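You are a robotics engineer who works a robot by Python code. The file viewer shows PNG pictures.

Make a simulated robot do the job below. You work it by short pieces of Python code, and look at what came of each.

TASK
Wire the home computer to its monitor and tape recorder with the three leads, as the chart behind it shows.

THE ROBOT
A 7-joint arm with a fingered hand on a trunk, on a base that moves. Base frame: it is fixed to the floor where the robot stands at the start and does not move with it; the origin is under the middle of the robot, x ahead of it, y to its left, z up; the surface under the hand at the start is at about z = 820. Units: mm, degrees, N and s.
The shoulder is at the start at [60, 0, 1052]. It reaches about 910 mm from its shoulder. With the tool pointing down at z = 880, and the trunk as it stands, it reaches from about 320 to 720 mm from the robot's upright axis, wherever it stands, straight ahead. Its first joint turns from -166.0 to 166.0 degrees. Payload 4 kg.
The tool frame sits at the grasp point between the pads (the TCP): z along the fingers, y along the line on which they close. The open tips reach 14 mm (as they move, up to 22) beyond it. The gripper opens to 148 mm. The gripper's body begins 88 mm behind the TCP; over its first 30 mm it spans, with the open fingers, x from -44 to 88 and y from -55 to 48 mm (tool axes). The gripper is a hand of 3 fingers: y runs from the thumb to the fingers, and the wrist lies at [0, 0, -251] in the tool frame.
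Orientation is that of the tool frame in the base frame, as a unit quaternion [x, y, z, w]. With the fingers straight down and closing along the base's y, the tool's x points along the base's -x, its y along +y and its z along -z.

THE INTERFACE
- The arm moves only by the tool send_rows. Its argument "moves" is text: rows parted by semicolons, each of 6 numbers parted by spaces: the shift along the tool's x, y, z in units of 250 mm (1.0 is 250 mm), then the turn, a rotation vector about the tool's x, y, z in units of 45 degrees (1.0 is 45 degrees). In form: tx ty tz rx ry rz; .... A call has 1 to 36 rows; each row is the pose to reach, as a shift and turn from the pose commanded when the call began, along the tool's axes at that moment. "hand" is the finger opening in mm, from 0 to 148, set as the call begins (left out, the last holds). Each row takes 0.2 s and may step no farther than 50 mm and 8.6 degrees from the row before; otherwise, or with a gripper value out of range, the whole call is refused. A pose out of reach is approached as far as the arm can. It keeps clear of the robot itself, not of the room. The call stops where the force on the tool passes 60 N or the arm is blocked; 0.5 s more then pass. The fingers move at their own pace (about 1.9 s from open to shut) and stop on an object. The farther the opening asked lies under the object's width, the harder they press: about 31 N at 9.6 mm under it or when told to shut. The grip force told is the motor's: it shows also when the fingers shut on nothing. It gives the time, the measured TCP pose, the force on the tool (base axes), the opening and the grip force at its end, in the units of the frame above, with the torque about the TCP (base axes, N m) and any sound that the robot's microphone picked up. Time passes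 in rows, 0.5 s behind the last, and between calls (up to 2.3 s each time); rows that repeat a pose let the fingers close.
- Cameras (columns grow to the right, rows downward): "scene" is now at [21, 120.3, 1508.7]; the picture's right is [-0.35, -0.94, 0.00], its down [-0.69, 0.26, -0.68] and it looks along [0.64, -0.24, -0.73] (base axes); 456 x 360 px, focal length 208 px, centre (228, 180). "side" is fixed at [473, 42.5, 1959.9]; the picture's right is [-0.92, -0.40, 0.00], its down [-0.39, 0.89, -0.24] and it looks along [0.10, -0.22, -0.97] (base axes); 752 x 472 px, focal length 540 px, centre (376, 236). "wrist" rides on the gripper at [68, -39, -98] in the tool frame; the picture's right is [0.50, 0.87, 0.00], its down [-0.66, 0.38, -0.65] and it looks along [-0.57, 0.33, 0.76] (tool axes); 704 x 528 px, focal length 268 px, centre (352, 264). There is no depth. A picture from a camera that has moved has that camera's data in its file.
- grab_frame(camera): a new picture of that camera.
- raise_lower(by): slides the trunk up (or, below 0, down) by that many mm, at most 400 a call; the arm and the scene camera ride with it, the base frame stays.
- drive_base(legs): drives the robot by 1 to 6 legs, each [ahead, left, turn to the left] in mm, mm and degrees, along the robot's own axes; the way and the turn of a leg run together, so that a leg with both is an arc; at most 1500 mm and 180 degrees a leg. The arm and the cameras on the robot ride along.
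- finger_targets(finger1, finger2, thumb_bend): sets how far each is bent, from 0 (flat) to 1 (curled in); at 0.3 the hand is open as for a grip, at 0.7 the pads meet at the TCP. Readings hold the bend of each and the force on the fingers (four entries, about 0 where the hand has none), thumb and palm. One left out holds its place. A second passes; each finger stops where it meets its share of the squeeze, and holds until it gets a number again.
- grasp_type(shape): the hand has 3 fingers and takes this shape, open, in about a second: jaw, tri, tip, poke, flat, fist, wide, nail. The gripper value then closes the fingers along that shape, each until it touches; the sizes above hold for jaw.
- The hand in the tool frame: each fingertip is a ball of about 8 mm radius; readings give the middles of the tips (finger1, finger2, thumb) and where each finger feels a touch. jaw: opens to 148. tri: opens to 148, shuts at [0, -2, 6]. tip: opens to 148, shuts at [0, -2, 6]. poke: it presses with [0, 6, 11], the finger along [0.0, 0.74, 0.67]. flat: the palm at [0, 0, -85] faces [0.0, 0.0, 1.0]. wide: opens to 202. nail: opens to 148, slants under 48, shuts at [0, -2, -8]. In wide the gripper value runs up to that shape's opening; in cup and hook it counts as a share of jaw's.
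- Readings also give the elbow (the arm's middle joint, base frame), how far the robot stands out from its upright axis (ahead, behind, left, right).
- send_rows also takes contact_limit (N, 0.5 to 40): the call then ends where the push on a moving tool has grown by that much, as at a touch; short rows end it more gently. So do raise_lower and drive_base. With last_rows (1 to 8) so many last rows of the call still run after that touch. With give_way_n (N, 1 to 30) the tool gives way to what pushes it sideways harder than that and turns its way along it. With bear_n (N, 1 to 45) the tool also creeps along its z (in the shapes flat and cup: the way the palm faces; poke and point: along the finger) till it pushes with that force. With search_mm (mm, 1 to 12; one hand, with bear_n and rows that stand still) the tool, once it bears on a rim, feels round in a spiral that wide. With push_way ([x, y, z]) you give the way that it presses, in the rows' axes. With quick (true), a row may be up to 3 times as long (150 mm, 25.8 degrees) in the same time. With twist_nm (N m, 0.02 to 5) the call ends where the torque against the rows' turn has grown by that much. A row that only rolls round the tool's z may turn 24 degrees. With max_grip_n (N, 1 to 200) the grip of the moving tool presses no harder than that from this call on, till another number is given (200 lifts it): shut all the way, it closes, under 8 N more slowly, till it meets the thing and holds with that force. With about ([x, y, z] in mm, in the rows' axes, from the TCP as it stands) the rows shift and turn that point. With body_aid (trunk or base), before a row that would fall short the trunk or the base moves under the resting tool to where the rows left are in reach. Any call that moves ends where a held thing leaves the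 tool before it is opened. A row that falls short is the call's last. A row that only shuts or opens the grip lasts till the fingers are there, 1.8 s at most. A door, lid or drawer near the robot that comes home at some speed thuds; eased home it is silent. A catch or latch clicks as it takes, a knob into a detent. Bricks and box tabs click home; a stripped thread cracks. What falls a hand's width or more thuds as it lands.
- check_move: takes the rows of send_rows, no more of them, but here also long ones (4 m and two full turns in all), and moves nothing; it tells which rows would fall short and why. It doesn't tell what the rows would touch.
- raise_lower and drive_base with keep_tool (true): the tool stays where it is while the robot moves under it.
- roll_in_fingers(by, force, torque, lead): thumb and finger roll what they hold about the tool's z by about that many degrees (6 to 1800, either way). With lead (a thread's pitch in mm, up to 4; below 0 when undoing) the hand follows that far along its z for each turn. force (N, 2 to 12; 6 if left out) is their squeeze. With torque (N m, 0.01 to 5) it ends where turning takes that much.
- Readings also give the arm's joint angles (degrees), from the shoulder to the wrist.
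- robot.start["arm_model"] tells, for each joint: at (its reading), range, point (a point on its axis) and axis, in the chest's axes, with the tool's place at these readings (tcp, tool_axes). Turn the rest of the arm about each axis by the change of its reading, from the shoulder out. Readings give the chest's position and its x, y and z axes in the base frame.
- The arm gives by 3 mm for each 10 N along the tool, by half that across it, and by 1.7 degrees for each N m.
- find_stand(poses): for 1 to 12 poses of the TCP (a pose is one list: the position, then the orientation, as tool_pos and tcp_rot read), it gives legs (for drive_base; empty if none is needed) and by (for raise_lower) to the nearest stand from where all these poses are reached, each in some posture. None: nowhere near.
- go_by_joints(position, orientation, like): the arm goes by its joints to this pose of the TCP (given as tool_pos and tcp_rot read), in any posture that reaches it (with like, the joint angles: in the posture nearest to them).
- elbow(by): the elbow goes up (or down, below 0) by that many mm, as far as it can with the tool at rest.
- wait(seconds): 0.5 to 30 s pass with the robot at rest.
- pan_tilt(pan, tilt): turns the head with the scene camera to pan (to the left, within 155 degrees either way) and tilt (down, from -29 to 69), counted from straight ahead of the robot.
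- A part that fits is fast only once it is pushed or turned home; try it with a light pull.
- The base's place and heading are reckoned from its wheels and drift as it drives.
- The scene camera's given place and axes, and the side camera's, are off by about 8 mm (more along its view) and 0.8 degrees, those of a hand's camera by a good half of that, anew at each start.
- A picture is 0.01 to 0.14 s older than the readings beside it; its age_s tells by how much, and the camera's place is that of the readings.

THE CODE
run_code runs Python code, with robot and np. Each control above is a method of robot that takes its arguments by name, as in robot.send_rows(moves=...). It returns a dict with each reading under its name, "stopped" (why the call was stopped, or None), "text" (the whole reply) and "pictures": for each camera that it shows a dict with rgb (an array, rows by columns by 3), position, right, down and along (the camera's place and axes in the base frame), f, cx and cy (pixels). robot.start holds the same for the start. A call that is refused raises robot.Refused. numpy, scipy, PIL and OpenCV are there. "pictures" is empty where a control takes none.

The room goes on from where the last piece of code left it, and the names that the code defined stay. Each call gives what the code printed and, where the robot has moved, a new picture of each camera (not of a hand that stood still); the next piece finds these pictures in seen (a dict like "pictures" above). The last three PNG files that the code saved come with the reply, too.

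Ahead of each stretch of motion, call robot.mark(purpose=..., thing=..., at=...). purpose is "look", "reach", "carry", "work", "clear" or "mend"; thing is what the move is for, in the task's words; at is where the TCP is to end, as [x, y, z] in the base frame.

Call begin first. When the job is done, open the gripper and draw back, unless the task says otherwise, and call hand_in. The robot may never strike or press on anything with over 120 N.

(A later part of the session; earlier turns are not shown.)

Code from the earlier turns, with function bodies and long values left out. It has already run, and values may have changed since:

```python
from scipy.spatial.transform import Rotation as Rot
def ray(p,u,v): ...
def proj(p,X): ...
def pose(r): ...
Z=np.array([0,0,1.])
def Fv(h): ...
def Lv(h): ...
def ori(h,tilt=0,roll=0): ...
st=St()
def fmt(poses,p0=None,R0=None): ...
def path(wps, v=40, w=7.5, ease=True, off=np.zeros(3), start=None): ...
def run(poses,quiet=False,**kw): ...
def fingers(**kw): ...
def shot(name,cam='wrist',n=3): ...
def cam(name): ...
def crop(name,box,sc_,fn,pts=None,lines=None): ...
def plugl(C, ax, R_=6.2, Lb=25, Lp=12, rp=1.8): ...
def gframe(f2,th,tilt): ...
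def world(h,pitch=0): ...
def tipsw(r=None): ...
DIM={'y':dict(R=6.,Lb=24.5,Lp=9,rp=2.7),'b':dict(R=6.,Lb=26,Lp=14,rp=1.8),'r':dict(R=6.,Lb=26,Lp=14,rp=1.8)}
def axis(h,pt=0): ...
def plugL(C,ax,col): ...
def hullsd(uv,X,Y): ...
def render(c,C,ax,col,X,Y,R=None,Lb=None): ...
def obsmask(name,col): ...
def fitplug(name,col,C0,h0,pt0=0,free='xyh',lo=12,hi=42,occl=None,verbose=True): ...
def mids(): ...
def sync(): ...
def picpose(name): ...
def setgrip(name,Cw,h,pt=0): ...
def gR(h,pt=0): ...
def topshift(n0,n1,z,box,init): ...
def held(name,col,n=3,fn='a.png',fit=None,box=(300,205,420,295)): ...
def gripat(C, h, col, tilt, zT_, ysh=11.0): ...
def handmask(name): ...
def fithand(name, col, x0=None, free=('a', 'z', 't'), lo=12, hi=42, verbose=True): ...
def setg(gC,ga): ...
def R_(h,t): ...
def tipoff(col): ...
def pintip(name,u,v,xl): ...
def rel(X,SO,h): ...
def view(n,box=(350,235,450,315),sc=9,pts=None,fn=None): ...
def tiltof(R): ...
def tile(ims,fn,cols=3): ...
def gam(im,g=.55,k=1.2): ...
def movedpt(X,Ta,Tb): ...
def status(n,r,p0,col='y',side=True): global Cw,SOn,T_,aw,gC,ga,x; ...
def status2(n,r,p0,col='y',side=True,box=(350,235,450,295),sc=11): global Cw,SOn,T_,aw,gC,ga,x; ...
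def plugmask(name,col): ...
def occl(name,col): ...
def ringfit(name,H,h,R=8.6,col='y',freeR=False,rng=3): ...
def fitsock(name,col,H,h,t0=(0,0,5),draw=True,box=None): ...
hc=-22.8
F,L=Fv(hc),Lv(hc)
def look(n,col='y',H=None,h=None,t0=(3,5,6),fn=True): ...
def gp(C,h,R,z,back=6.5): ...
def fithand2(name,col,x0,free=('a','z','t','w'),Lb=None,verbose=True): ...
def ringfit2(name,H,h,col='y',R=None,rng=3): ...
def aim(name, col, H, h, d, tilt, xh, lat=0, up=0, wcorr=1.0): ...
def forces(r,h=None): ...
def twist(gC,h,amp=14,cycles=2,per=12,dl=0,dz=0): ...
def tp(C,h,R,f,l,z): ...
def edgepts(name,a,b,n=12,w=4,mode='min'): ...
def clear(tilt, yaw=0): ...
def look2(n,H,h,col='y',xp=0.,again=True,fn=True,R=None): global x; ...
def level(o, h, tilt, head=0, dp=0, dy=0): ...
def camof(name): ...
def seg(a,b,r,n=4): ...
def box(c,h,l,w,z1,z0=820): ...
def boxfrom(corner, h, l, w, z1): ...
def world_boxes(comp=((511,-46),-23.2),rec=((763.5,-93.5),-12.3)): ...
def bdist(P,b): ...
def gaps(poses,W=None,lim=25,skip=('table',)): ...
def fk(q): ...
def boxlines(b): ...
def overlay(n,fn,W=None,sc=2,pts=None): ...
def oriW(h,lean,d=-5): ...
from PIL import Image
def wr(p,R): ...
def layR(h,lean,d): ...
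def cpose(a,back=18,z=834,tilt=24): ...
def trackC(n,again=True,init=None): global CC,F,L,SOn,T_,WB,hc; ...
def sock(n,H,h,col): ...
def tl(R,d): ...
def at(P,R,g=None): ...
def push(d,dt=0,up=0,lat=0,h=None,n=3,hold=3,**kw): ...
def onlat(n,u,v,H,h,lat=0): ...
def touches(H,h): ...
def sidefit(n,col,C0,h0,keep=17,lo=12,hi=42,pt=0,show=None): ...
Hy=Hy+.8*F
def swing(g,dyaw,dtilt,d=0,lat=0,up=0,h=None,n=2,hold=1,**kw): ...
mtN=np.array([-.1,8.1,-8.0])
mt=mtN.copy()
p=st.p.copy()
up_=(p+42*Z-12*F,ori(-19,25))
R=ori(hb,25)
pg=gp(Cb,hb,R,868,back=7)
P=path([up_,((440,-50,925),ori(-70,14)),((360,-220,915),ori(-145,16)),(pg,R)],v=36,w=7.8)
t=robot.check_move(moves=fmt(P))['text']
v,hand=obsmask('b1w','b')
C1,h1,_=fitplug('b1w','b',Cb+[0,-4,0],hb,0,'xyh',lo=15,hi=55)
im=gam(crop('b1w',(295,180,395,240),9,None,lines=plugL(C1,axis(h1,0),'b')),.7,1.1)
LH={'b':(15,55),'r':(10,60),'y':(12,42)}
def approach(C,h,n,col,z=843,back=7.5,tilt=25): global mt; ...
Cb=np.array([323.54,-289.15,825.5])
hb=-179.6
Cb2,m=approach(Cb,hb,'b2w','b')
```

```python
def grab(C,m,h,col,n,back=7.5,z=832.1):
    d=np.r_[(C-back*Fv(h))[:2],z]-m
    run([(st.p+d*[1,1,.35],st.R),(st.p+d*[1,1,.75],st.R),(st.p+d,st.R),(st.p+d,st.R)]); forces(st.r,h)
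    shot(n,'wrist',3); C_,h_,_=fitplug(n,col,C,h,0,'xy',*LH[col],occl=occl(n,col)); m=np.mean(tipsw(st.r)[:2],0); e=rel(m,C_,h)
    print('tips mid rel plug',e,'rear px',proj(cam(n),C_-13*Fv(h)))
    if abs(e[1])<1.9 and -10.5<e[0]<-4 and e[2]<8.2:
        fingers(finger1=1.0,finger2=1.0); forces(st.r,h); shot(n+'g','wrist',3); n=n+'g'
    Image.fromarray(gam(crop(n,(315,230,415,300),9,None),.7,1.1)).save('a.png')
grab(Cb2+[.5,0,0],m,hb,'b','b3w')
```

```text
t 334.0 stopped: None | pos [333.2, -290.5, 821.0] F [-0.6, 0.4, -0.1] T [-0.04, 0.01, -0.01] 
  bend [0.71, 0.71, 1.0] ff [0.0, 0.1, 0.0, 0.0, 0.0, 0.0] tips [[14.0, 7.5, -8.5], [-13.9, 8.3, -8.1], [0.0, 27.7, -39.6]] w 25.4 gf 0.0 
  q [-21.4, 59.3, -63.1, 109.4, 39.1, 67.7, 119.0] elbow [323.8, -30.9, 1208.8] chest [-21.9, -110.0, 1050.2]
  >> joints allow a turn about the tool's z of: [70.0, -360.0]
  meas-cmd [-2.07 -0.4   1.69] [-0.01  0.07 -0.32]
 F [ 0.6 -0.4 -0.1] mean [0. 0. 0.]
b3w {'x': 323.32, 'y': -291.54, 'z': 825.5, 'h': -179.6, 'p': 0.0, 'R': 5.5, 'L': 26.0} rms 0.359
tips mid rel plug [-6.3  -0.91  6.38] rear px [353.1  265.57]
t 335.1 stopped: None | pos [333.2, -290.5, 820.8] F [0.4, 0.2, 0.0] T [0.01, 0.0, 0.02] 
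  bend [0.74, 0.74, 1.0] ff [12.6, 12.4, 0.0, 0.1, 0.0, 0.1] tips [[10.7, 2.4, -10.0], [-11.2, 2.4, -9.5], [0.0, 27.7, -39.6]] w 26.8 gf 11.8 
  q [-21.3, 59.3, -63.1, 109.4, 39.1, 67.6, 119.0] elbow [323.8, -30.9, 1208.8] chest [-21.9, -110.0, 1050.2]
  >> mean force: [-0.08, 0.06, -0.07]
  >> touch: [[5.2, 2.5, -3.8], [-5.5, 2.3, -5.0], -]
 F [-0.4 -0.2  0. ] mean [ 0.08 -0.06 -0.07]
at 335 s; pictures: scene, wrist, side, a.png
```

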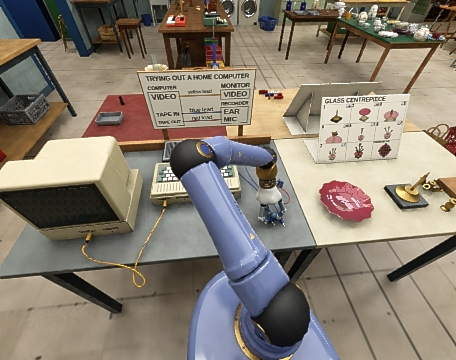

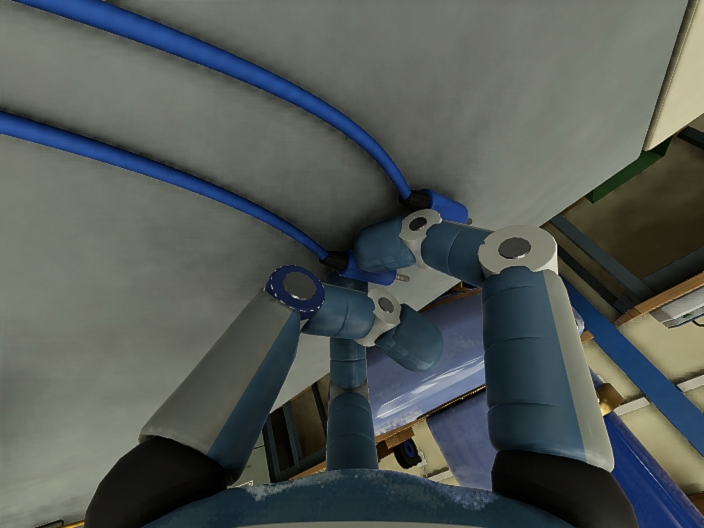

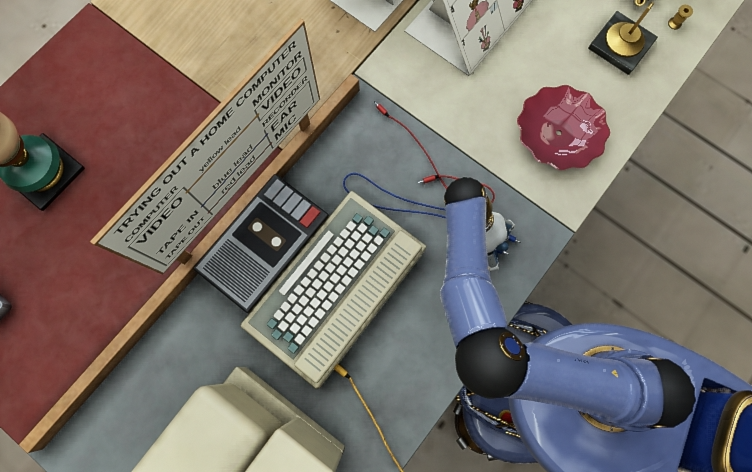

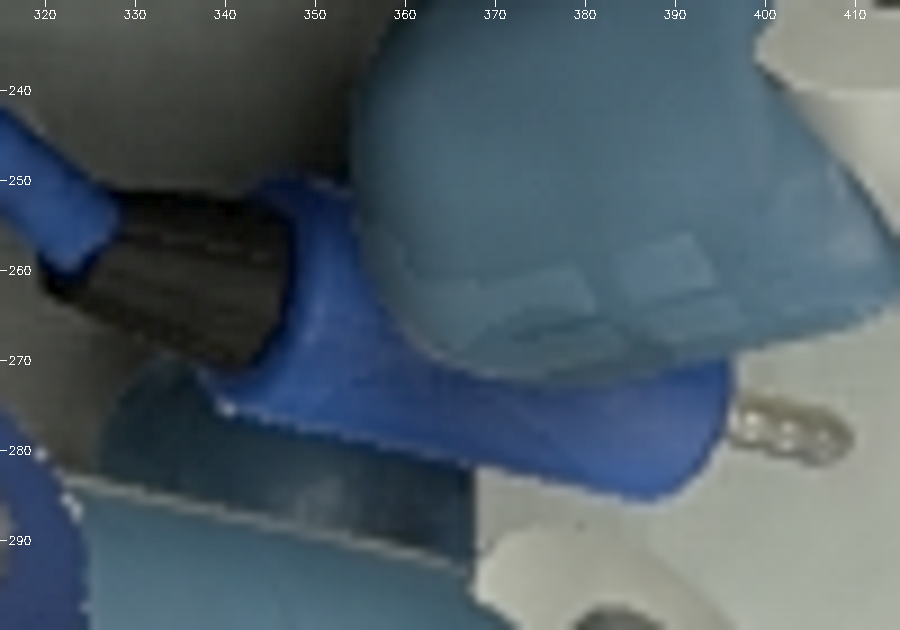

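```python
def onface(n,u,v,H,h):
    o,d=ray(cam(n),u,v); return o+d*((H-o)@Fv(h))/(d@Fv(h))
for n,uvs in (('c34w',((308,375),(284,408))),('c8w',((507,167),(308,369)))):
    for uv in uvs: print(n,rel(onface(n,*uv,Hy,hc),Hy,hc))
x,gC,ga,Cw,aw=fithand2('b3wg','b',dict(a=9,z=-2,t=30))
Hi=Hy-168*L
Rg=ori(hc,23); tipg=gC+ga*(13+13.7); pre=Hi-26*F+3*Z-Rg@tipg
p=st.p.copy()
wp=[(p+[0,2,30],ori(-178,24)),((345,-265,935),ori(-150,14)),((375,-185,975),ori(-85,10)),((410,-95,915),ori(-28,19)),(pre-14*F+10*Z,ori(hc-1,23)),(pre,Rg)]
P=path(wp,v=32,w=7.8); print(len(P),pre,gaps(P[2:],skip=()),np.degrees(Rot.from_matrix(st.R.T@P[-1][1]).magnitude())); t=robot.check_move(moves=fmt(P))['text']; print(t)
if 'every row' in t:
    robot.mark(purpose='carry',thing='blue plug',at=[float(v) for v in pre])
    run(P)
    shot('b4w','wrist',5); shot('b4s','side',4)
    view('b4w',(320,220,480,320),6,pts=[Hi],fn='a.png')
```

```text
c34w [  -0.   -160.25   -1.45]
c34w [  -0.   -238.62    2.12]
c8w [  0.   -74.12   1.65]
c8w [  -0.   -243.78    1.36]
b3wg {'x': 0.0, 'a': 7.07, 'z': -4.25, 't': 14.47, 'w': -0.61, 'L': 26.0, 'R': 5.5} rms 0.185
26 [445.67 -76.6  834.82] {('f1', 'table'): (16.3, 23), ('f2', 'table'): (16.3, 23), ('th', 'table'): (13.5, 23)} 165.3231289739531
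every row is in reach
fingertips at the last pose, as now bent (base frame): [[446.0, -66.0, 846.0], [440.0, -87.0, 845.0], [455.0, -79.0, 884.0]]
t 341.0 stopped: None | pos [445.6, -77.8, 835.1] F [0.1, -0.2, -0.7] T [-0.01, -0.02, 0.0] 
  bend [0.74, 0.74, 1.0] ff [12.8, 12.4, 0.0, 0.1, 0.0, 0.0] tips [[10.7, 2.4, -10.0], [-11.5, 1.2, -10.7], [0.0, 27.7, -39.6]] w 26.8 gf 12.8 
  q [-33.9, 23.8, -26.3, 135.3, 10.1, 2.3, 16.2] elbow [184.2, -32.3, 1346.1] chest [-22.1, -109.9, 1049.9]
  >> touch: [[5.5, 1.9, -4.8], [-4.3, 1.3, -7.3], -]
  >> joints allow a turn about the tool's z of: [220.0, -280.0]
  meas-cmd [-0.07 -1.2   0.28] [-0.12 -0.09 -0.48]
at 341 s; pictures: scene, wrist, side, a.png
```

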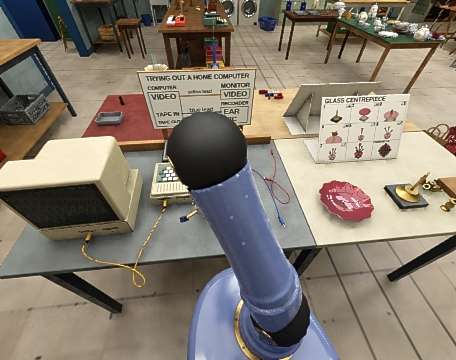

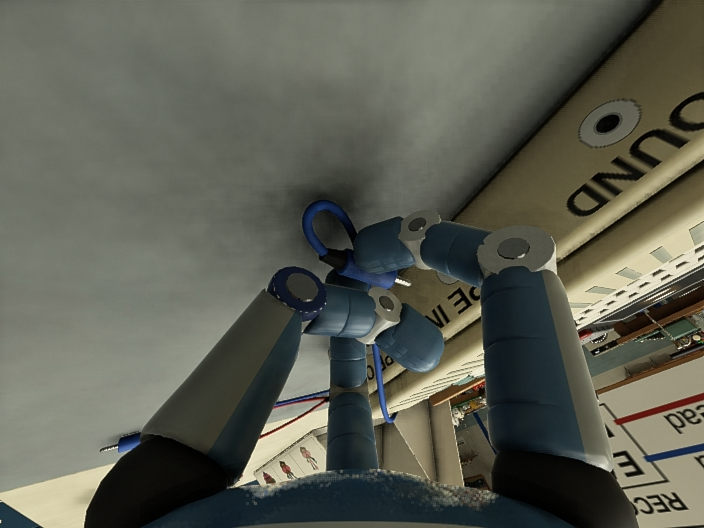

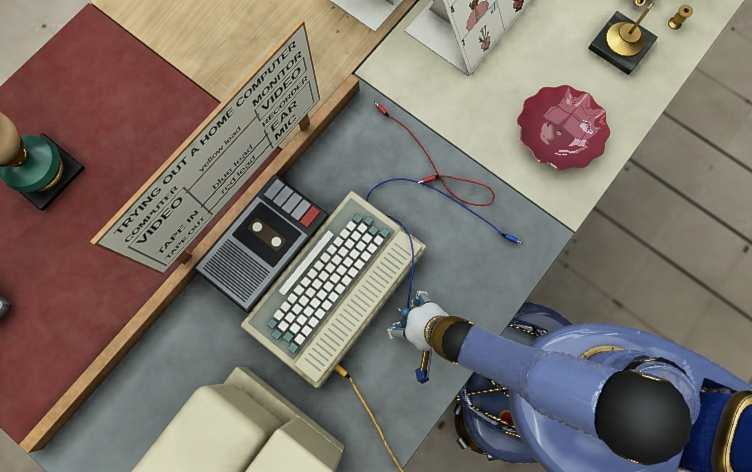

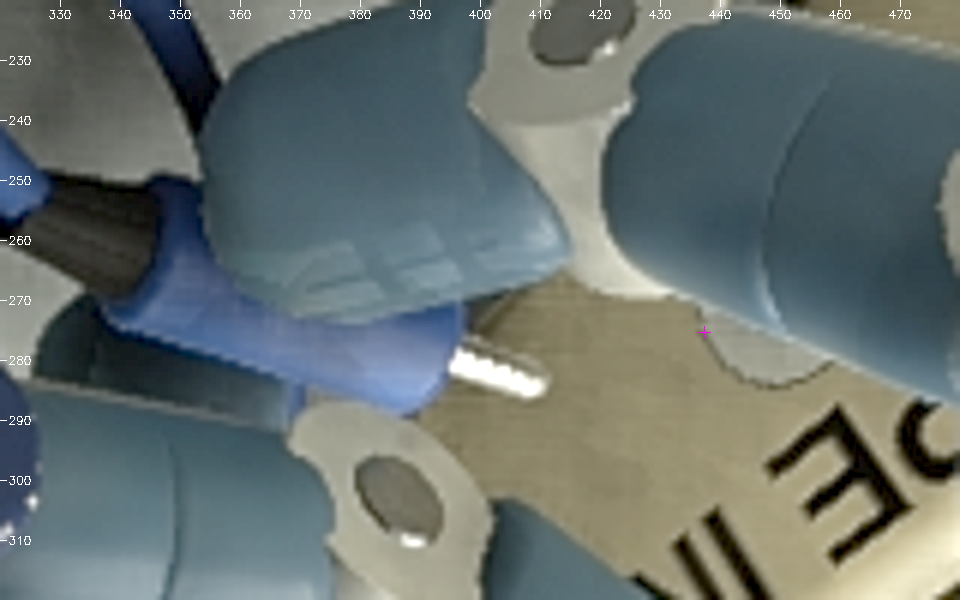

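```python
n='b4w'
Hs=onface(n,609,123,Hy,hc); print('SOUND',rel(Hs,Hy,hc)); Hs2,Rr,q=ringfit(n,Hs,hc,8.9,'b',freeR=True); print(rel(Hs2,Hy,hc),Rr,q)
Hi=Hy-160*L; print(proj(cam(n),Hi))
for R_ in (8.,8.9):
    Hn,_,q=ringfit(n,Hi,hc,R_,'b',rng=4); print(R_,rel(Hn,Hy,hc),q)
x,gC,ga,Cw,aw=fithand2(n,'b',dict(a=7,z=-4,t=10)); print(rel(Cw,Hi,hc),np.degrees(np.arcsin(aw[2])),np.degrees(np.arctan2(aw[1],aw[0]))-hc)
ring=lambda H,R:[H+R*(np.cos(a)*L+np.sin(a)*Z) for a in np.linspace(0,6.3,40)]
im=gam(crop(n,(315,235,475,305),7,None,lines=plugL(Cw,aw,'b')+[ring(Hn,8.9)]),.7,1.1); Image.fromarray(im).save('a.png')
crop(n,(565,85,655,160),8,'b.png',lines=[ring(Hs2,Rr)])
crop('b4s',(340,150,530,330),5,'c.png')
```

```text
SOUND [  0.   -74.23   2.32]
[  0.09 -74.64   2.34] 8.52764349804049 26.475423224724846
[446.9  266.36]
8.0 [   0.55 -160.79    1.86] 3.795268853448406
8.9 [   0.84 -160.01    1.73] 3.5668238247157404
b4w {'x': 0.0, 'a': 7.32, 'z': -4.92, 't': 8.7, 'w': -0.14, 'L': 26.0, 'R': 5.5} rms 0.176
[-52.9   -8.85   1.06] 14.264445480273498 -0.574005726679852
at 341 s; pictures: a.png, b.png, c.png
```

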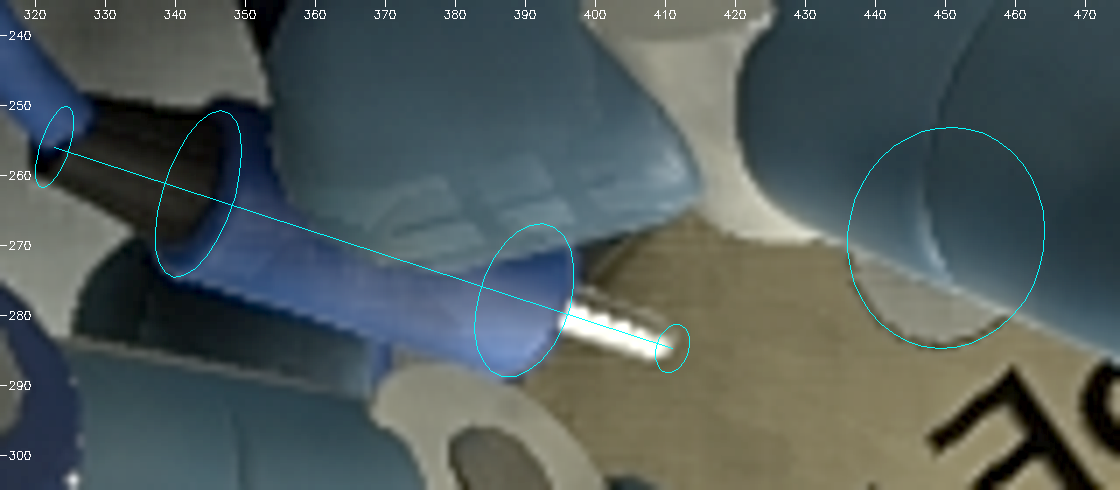

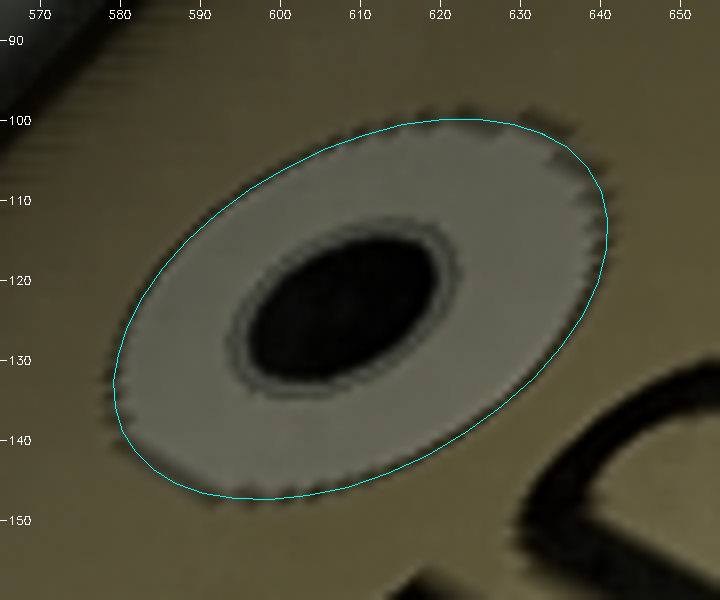

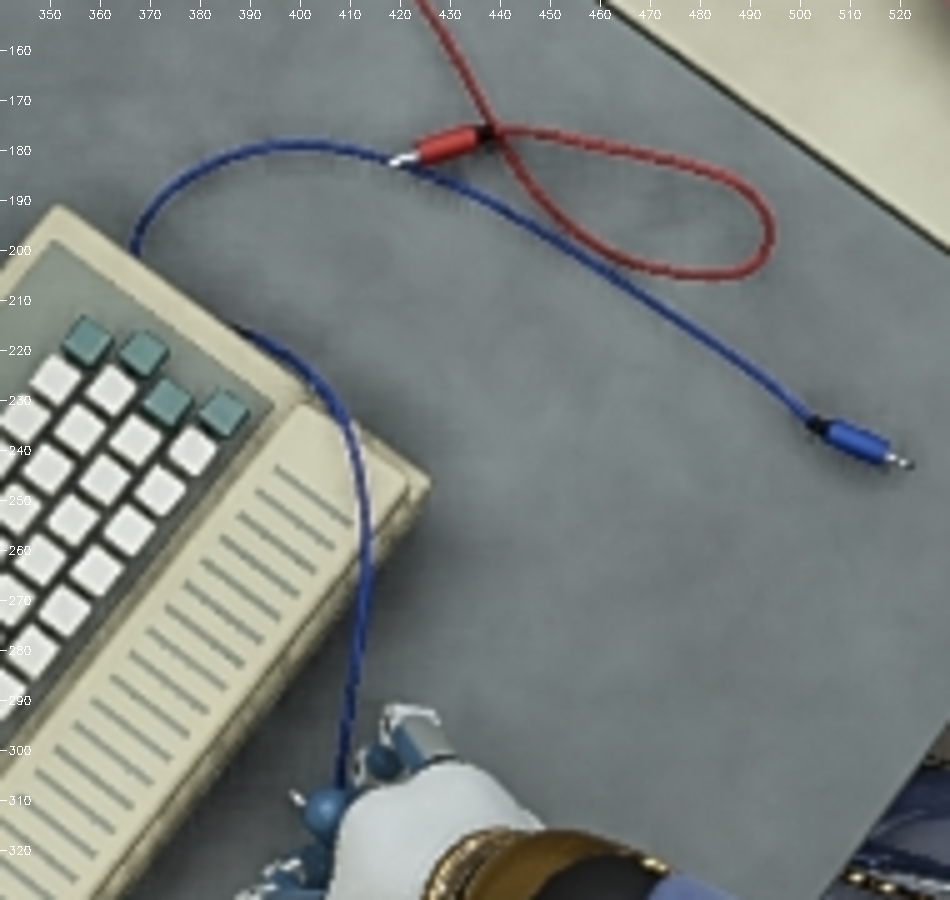

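```python
Hi=Hy-160.3*L+1.2*Z
tipg=gC+ga*(13+13.7); Rg=ori(hc,21); pre=Hi-13*F-Rg@tipg
wp=[((392,-140,850),ori(hc-8,14)),((352,-248,852),ori(hc-16,9))]
P=path(wp,v=32,w=7.8); print(len(P),pre,gaps(P,skip=())); t=robot.check_move(moves=fmt(P))['text']; print(t)
if 'every row' in t:
    robot.mark(purpose='mend',thing='blue lead',at=[352,-248,852])
    run(P)
    shot('b5s','side',2); crop('b5s',(340,150,530,330),5,'c.png')
```

```text
9 [460.19 -72.52 830.75] {('f1', 'table'): (18.7, 0), ('f2', 'table'): (18.6, 0), ('th', 'table'): (16.4, 0)}
every row is in reach
fingertips at the last pose, as now bent (base frame): [[356.0, -239.0, 864.0], [344.0, -257.0, 864.0], [369.0, -258.0, 898.0]]
t 343.4 stopped: None | pos [352.0, -247.5, 854.0] F [0.1, 0.1, -0.5] T [-0.02, -0.02, -0.01] 
  bend [0.74, 0.74, 1.0] ff [13.0, 12.6, 0.0, 0.0, 0.0, 0.1] tips [[10.7, 2.4, -10.0], [-11.5, 1.2, -10.7], [0.0, 27.7, -39.6]] w 26.9 gf 12.7 
  q [0.6, 15.2, -24.2, 137.6, 14.6, 19.9, -6.6] elbow [159.0, -126.2, 1367.5] chest [-22.0, -110.0, 1049.9]
  >> touch: [[5.4, 2.3, -5.9], [-4.8, 2.1, -7.0], -]
  >> joints allow a turn about the tool's z of: [230.0, -240.0]
  meas-cmd [0.  0.5 2. ] [-0.36 -0.05 -0.06]
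at 343 s; pictures: scene, wrist, side, c.png
```

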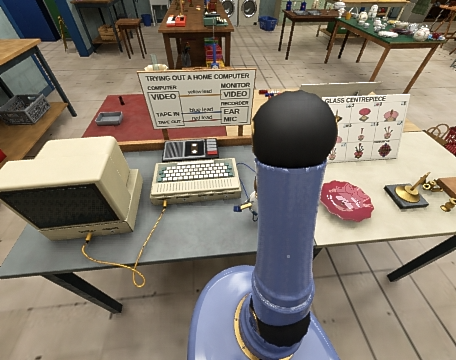

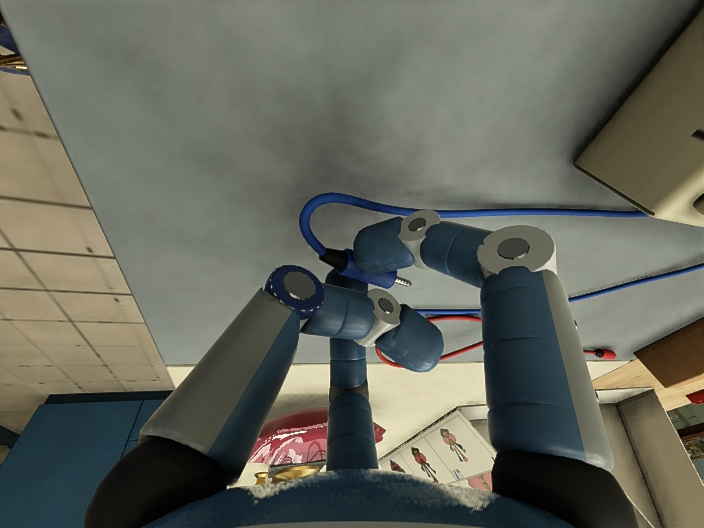

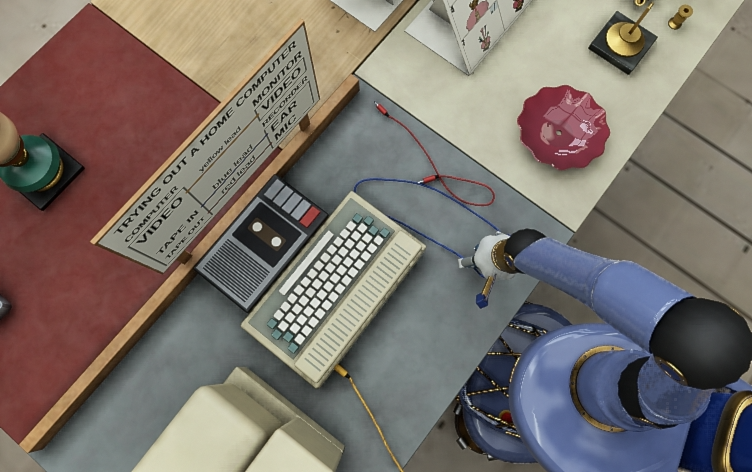

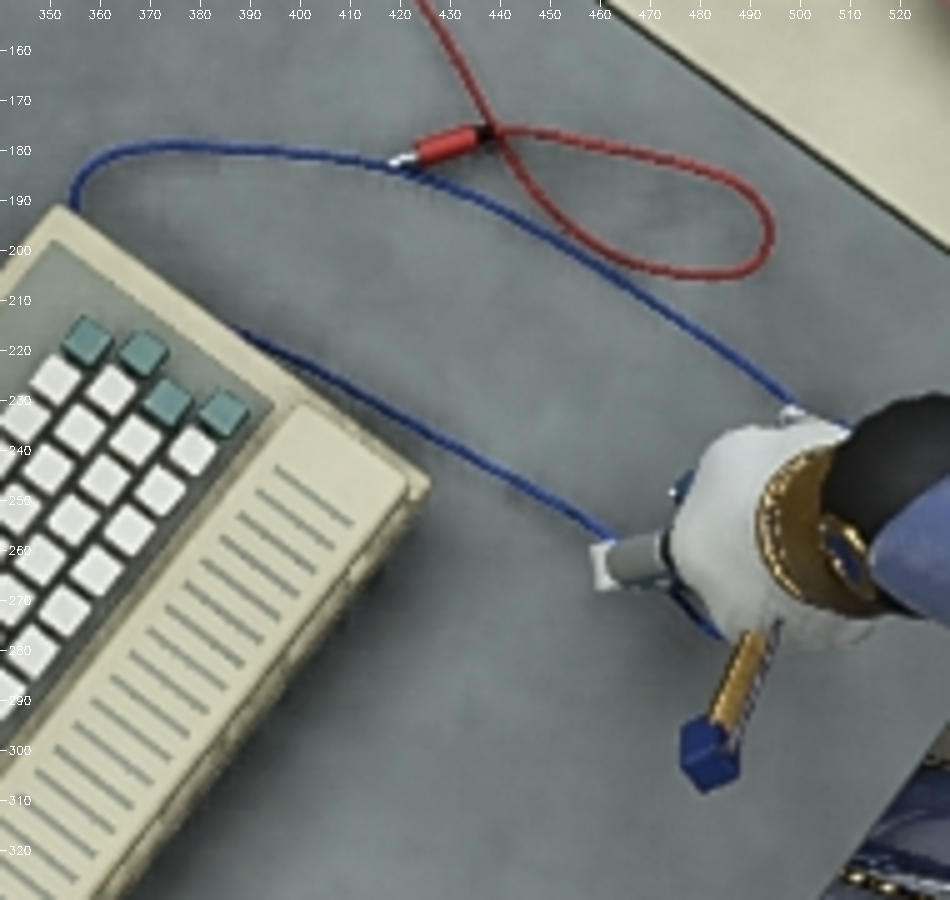

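```python
wp=[((368,-150,848),ori(hc-9,11)),((412,-66,838),ori(hc-2,18)),(pre-8*F,Rg),(pre,Rg)]
P=path(wp,v=28,w=7.8); print(len(P),pre,gaps(P,skip=())); t=robot.check_move(moves=fmt(P))['text']; print(t)
def pinlook(n,H,h,col,R_=8.6,again=True,rng=3):
    global x
    if again: shot(n,'wrist',5)
    Hn,_,q=ringfit(n,H,h,R_,col,rng=rng); pp,RR=picpose(n)
    x,gC,ga,Cw,aw=fithand2(n,col,x); tip=Cw+aw*(DIM[col]['Lb']/2+DIM[col]['Lp'])
    print(' ring vs H',rel(Hn,H,h),'q %.1f'%q,'| tip rel ring',rel(tip,Hn,h),'yaw %.1f pitch %.1f'%(np.degrees(np.arctan2(aw[1],aw[0]))-h,np.degrees(np.arcsin(aw[2]))),'| face ahead %.1f'%((Hn-pp)@Fv(h)),'tilt %.1f'%tiltof(RR)[0])
    u=proj(cam(n),Cw).astype(int)
    im=gam(crop(n,(u[0]-45,u[1]-28,u[0]+85,u[1]+32),8,None,lines=plugL(Cw,aw,col)+[[Hn+R_*(np.cos(a)*Lv(h)+np.sin(a)*Z) for a in np.linspace(0,6.3,40)]],pts=[Hn]),.65,1.15); Image.fromarray(im).save('a.png')
    return dict(H=Hn,tip=tip,gC=gC,ga=ga,Cw=Cw,aw=aw,gT=RR.T@(tip-pp))
if 'every row' in t:
    robot.mark(purpose='carry',thing='blue plug',at=[float(v) for v in pre])
    run(P)
    o=pinlook('b6w',Hi,hc,'b'); shot('b6s','side',8); crop('b6s',(350,270,430,340),10,'c.png')
```

```text
11 [460.19 -72.52 830.75] {('f1', 'table'): (12.1, 10), ('f2', 'table'): (12.1, 10), ('th', 'table'): (10.4, 10), ('f1', 'comp'): (18.2, 10), ('f1', 'comprear'): (20.2, 10), ('f2', 'comp'): (18.2, 10), ('f2', 'comprear'): (20.2, 10), ('th', 'comp'): (21.3, 10), ('th', 'comprear'): (22.5, 10)}
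every row is in reach
fingertips at the last pose, as now bent (base frame): [[460.0, -62.0, 842.0], [454.0, -83.0, 842.0], [471.0, -76.0, 880.0]]
t 345.9 stopped: None | pos [459.4, -73.7, 832.9] F [0.1, -0.5, 0.4] T [-0.04, 0.01, 0.0] 
  bend [0.74, 0.74, 1.0] ff [12.9, 12.7, 0.1, 0.0, 0.0, 0.0] tips [[10.7, 2.4, -10.0], [-11.5, 1.2, -10.7], [0.0, 27.7, -39.6]] w 26.8 gf 12.4 
  q [-30.1, 25.6, -22.7, 131.2, 5.1, 5.8, 20.6] elbow [196.8, -34.7, 1341.3] chest [-22.0, -109.7, 1049.9]
  >> touch: [[4.9, 2.3, -6.1], [-4.7, 2.0, -6.8], -]
  >> joints allow a turn about the tool's z of: [220.0, -270.0]
  meas-cmd [-0.79 -1.18  2.15] [-0.28 -0.08 -0.14]
b6w {'x': 0.0, 'a': 7.4, 'z': -4.93, 't': 8.43, 'w': -0.06, 'L': 26.0, 'R': 5.5} rms 0.16
 ring vs H [ 0.29 -0.2   0.76] q 18.4 | tip rel ring [-14.07  -1.2    0.46] yaw -0.2 pitch 12.8 | face ahead 45.2 tilt 21.2
at 346 s; pictures: scene, wrist, side, a.png, c.png
```

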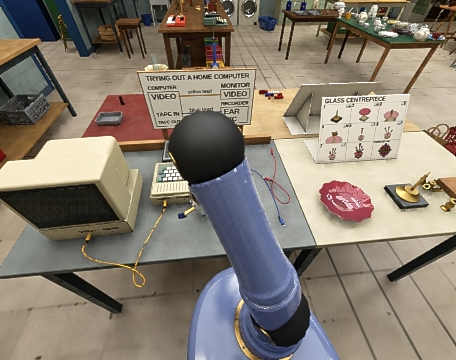

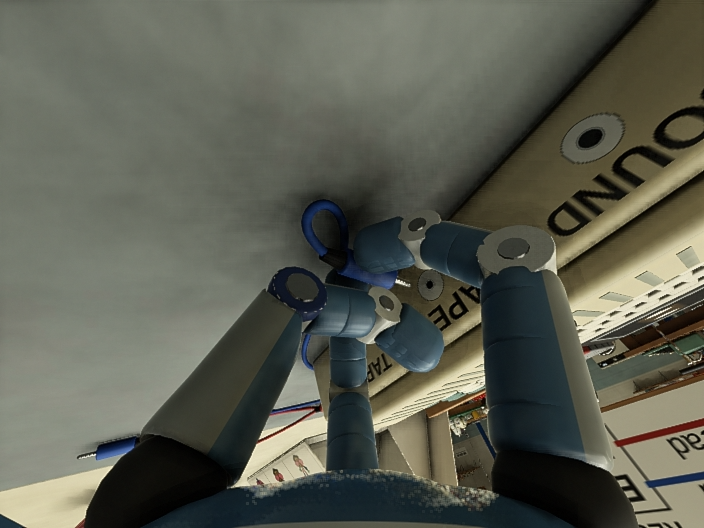

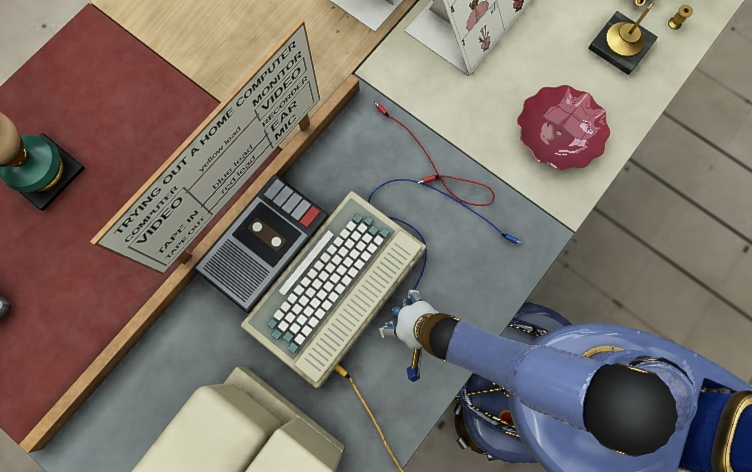

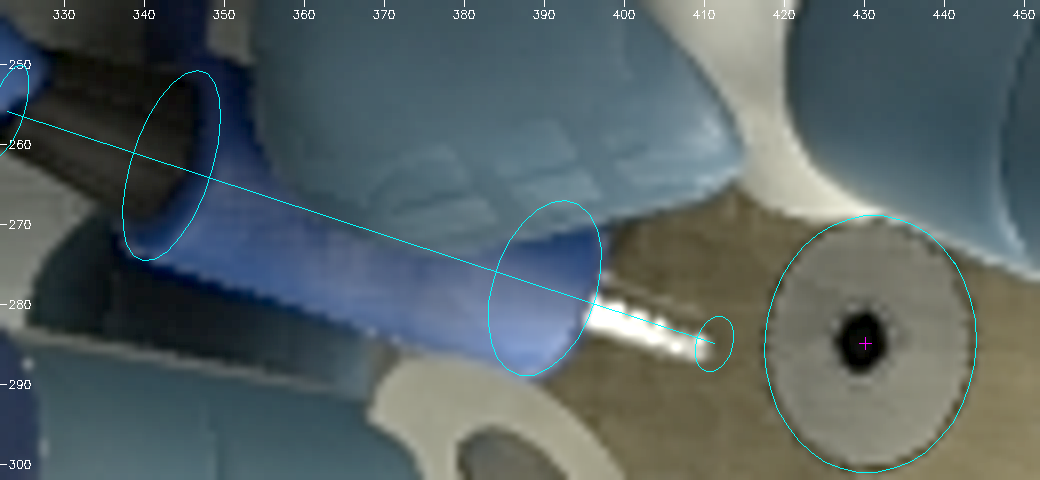

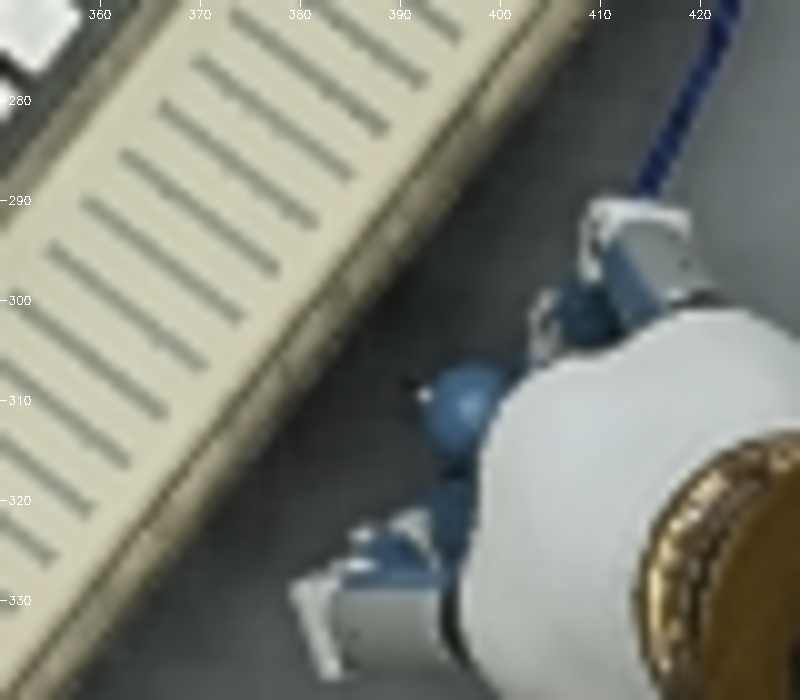

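```python
Hi=o['H']; robot.mark(purpose='work',thing='blue plug',at=[float(v) for v in st.p+28*F+6*Z])
e=rel(o['tip'],Hi,hc)
swing(o['gT'],0,-1,d=10.5,lat=-e[1],up=-e[2],n=3,hold=2)
o=pinlook('b7w',Hi,hc,'b',8.5)
```

```text
t 347.0 stopped: None | pos [470.2, -75.4, 831.7] F [-0.4, 0.4, 0.1] T [-0.01, 0.0, 0.0] 
  bend [0.74, 0.74, 1.0] ff [12.8, 12.6, 0.0, 0.1, 0.0, 0.1] tips [[10.7, 2.4, -10.0], [-11.5, 1.2, -10.7], [0.0, 27.7, -39.6]] w 26.8 gf 12.3 
  q [-27.4, 26.5, -20.7, 128.5, 5.2, 8.0, 19.6] elbow [204.0, -40.2, 1336.5] chest [-22.0, -110.0, 1049.9]
  >> mean force: [-0.32, 0.51, -0.33]
  >> touch: [[4.4, 2.1, -5.9], [-5.1, 2.6, -6.9], -]
  >> joints allow a turn about the tool's z of: [220.0, -260.0]
  meas-cmd [-0.25 -1.56  0.86] [-0.15 -0.17 -0.17]
 F [-0.49  0.29  0.1 ] mean [-0.43  0.42 -0.33]
b7w {'x': 0.0, 'a': 7.34, 'z': -5.02, 't': 7.76, 'w': -0.19, 'L': 26.0, 'R': 5.5} rms 0.145
 ring vs H [-1.11 -0.3  -1.51] q 21.2 | tip rel ring [-2.96 -0.17  0.03] yaw -0.4 pitch 12.5 | face ahead 34.2 tilt 20.2
at 347 s; pictures: scene, wrist, side, a.png
```

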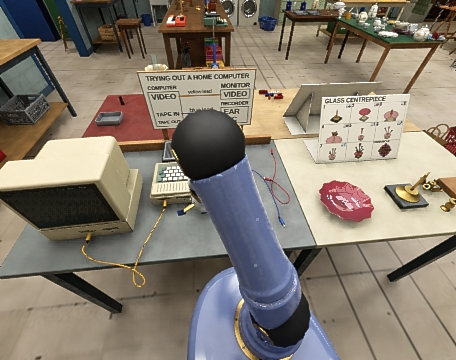

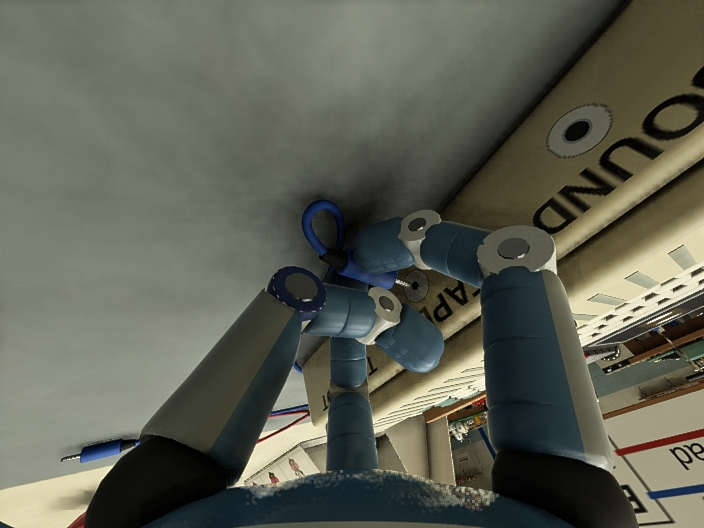

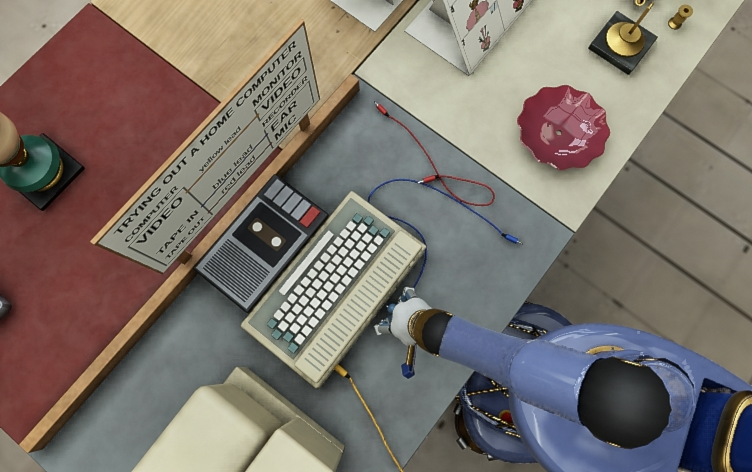

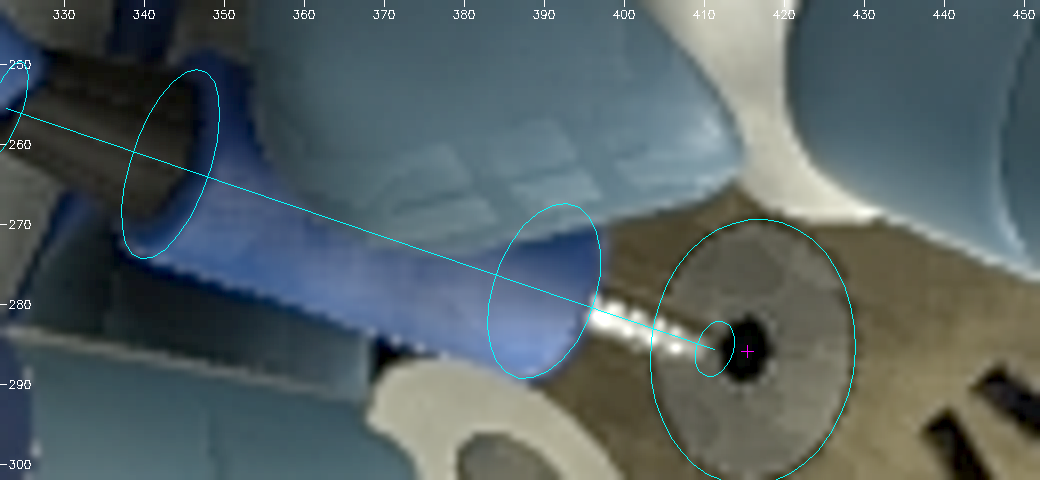

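```python
Hi=o['H']; gPin=np.array([0,2.2,-6.4])
push(8,0,up=.8,n=5,hold=2,contact_limit=4)
o=pinlook('b8w',Hi,hc,'b',8.5)
```

```text
t 348.6 stopped: None | pos [477.0, -76.8, 831.6] F [-2.6, 0.4, -1.0] T [-0.02, 0.0, 0.02] 
  bend [0.74, 0.74, 1.0] ff [13.4, 13.2, 0.0, 0.0, 0.0, 0.0] tips [[10.4, 1.2, -10.5], [-11.5, 1.2, -10.7], [0.0, 27.7, -39.6]] w 26.8 gf 12.7 
  q [-26.3, 26.9, -20.1, 127.3, 5.2, 8.8, 19.1] elbow [208.2, -41.5, 1338.0] chest [-22.1, -109.9, 1049.9]
  >> mean force: [-2.53, 1.26, -1.69]
  >> touch: [[5.1, 1.1, -6.2], [-5.3, 0.8, -7.3], -]
  >> joints allow a turn about the tool's z of: [210.0, -260.0]
  meas-cmd [-1.21 -1.02 -0.04] [-0.15 -0.17 -0.17]
 F [-2.62 -0.24 -1.  ] mean [-2.76  0.61 -1.69]
b8w {'x': 0.0, 'a': 6.83, 'z': -5.02, 't': 8.83, 'w': -0.59, 'L': 26.0, 'R': 5.5} rms 0.164
 ring vs H [1.2  0.64 1.16] q 16.1 | tip rel ring [ 2.27 -0.28  0.73] yaw -0.7 pitch 11.3 | face ahead 28.6 tilt 20.2
at 349 s; pictures: scene, wrist, side, a.png
```

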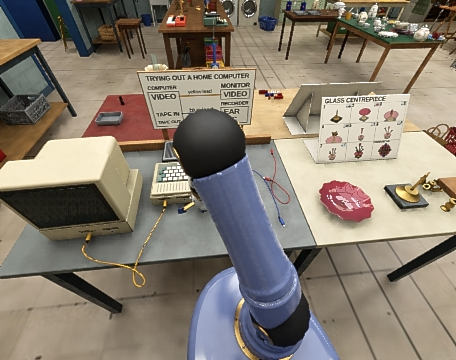

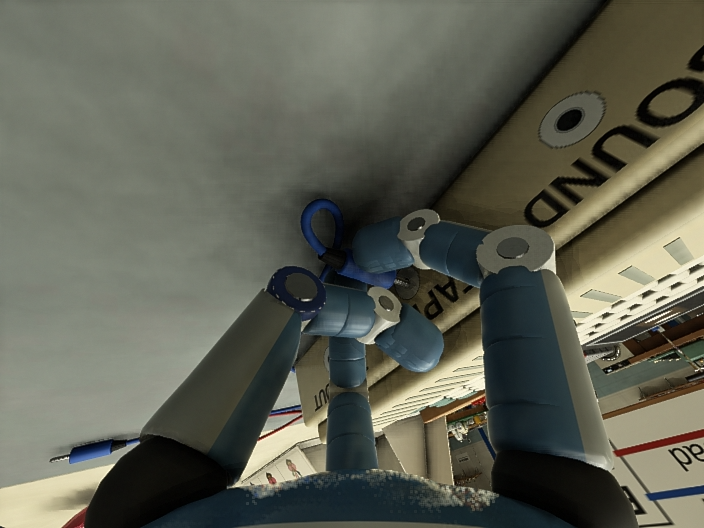

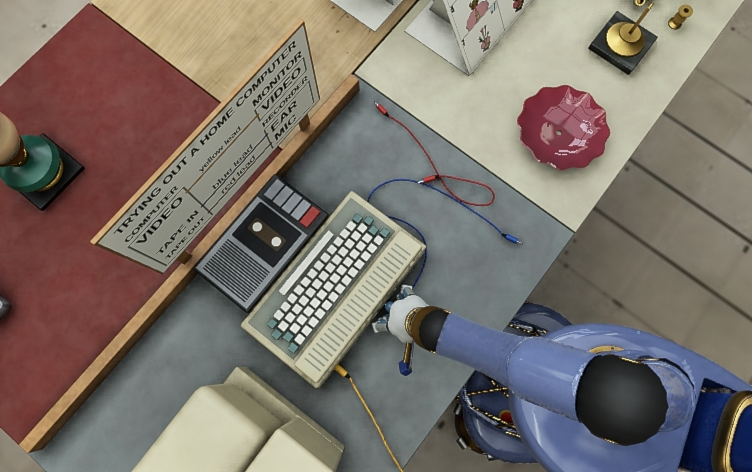

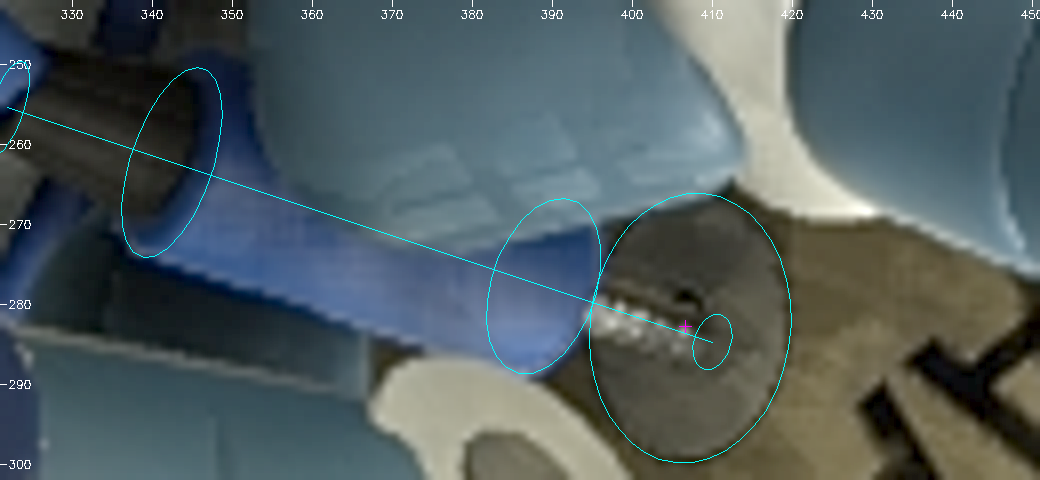

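```python
Hi=(Hi+o['H'])/2
push(5,7,up=5.5,lat=-.2,n=6,hold=3)
o=pinlook('b9w',Hi,hc,'b',8.5)
```

```text
t 350.5 stopped: None | pos [482.9, -76.4, 838.5] F [-2.3, 0.0, -2.7] T [0.06, 0.03, -0.01] 
  bend [0.74, 0.74, 1.0] ff [13.6, 14.9, 0.1, 0.0, 0.0, 0.0] tips [[9.9, 0.2, -10.4], [-11.4, -1.2, -10.7], [0.0, 27.7, -39.6]] w 27.9 gf 13.8 
  q [-34.2, 27.2, -27.1, 131.1, 5.1, 0.1, 21.7] elbow [198.4, -21.9, 1333.2] chest [-22.0, -109.9, 1049.9]
  >> mean force: [-2.99, 0.49, -2.83]
  >> touch: [[4.7, 0.0, -6.9], [-5.0, 0.0, -6.2], -]
  >> joints allow a turn about the tool's z of: [310.0, -360.0]
  meas-cmd [-0.89  0.99  1.14] [-0.06  0.14 -0.26]
 F [-2.23 -0.56 -2.7 ] mean [-3.02 -0.25 -2.83]
b9w {'x': 0.0, 'a': 4.71, 'z': -4.44, 't': 27.9, 'w': -3.77, 'L': 26.0, 'R': 5.5} rms 0.157
 ring vs H [1.57 2.19 0.15] q 10.1 | tip rel ring [ 7.11 -1.74 -0.31] yaw -3.9 pitch -0.9 | face ahead 21.7 tilt 27.0
at 351 s; pictures: scene, wrist, side, a.png
```

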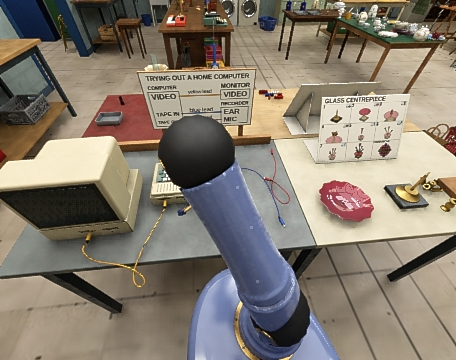

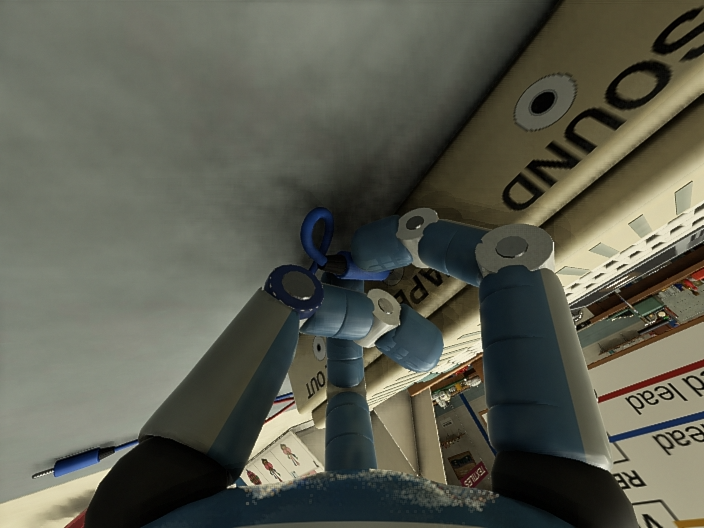

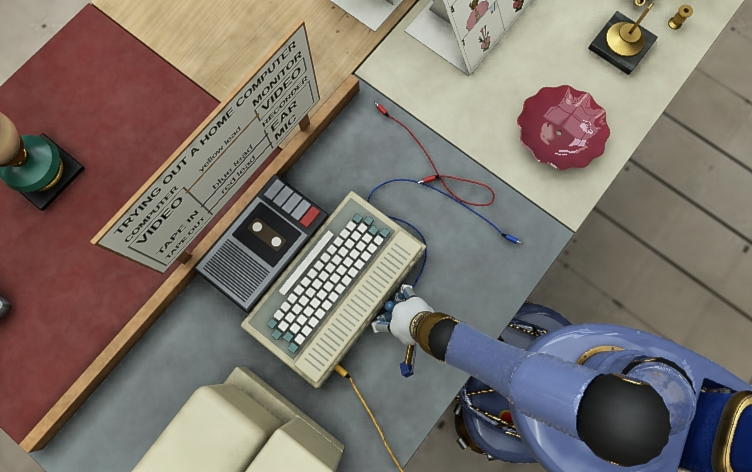

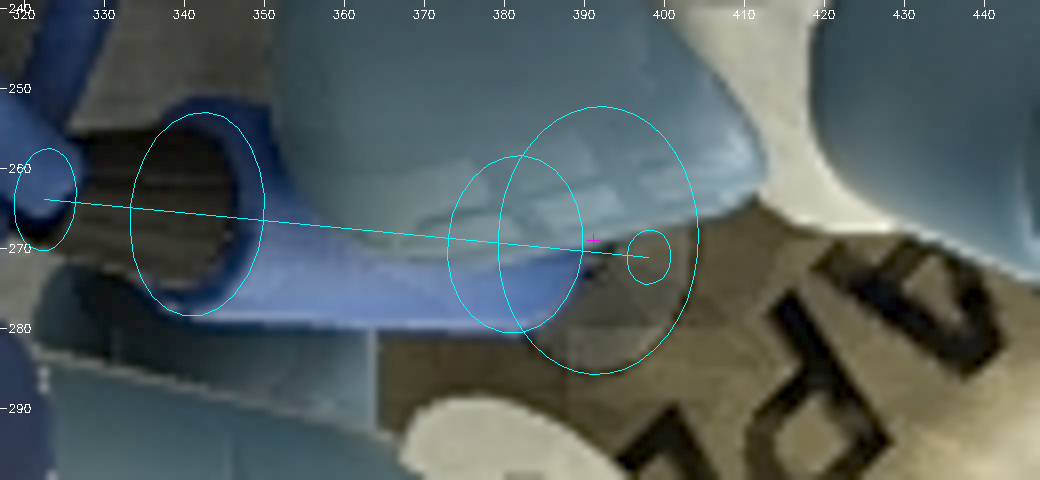

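```python
push(8,3,up=-1.2,lat=-.8,n=5,hold=3)
o=pinlook('b10w',Hi+1.2*F+1*L,hc,'b',8.5)
```

```text
t 352.2 stopped: None | pos [488.3, -80.5, 836.5] F [-8.1, 2.1, -1.7] T [0.03, 0.0, 0.01] 
  bend [0.75, 0.75, 1.0] ff [13.8, 14.8, 0.0, 0.0, 0.0, 0.1] tips [[11.3, -2.3, -10.6], [-11.2, -1.7, -11.2], [0.0, 27.7, -39.6]] w 28.6 gf 14.2 
  q [-35.8, 28.4, -28.6, 132.0, 5.5, -4.1, 21.9] elbow [203.0, -15.5, 1332.8] chest [-22.6, -110.4, 1049.9]
  >> mean force: [-8.2, 1.96, -1.47]
  >> touch: [[4.8, -2.3, -7.2], [-4.6, -2.2, -7.5], -]
  >> joints allow a turn about the tool's z of: [230.0, -300.0]
  meas-cmd [-3.35 -0.32  0.18] [-0.22  0.31 -0.07]
 F [-8.37  0.07 -1.7 ] mean [-8.43 -0.09 -1.47]
b10w {'x': 0.0, 'a': 2.55, 'z': -5.25, 't': 28.86, 'w': -2.08, 'L': 26.0, 'R': 5.5} rms 0.172
 ring vs H [-0.18 -0.76  0.6 ] q 9.8 | tip rel ring [10.21 -1.41 -0.44] yaw -2.1 pitch 1.1 | face ahead 16.1 tilt 29.9
at 352 s; pictures: scene, wrist, side, a.png
```

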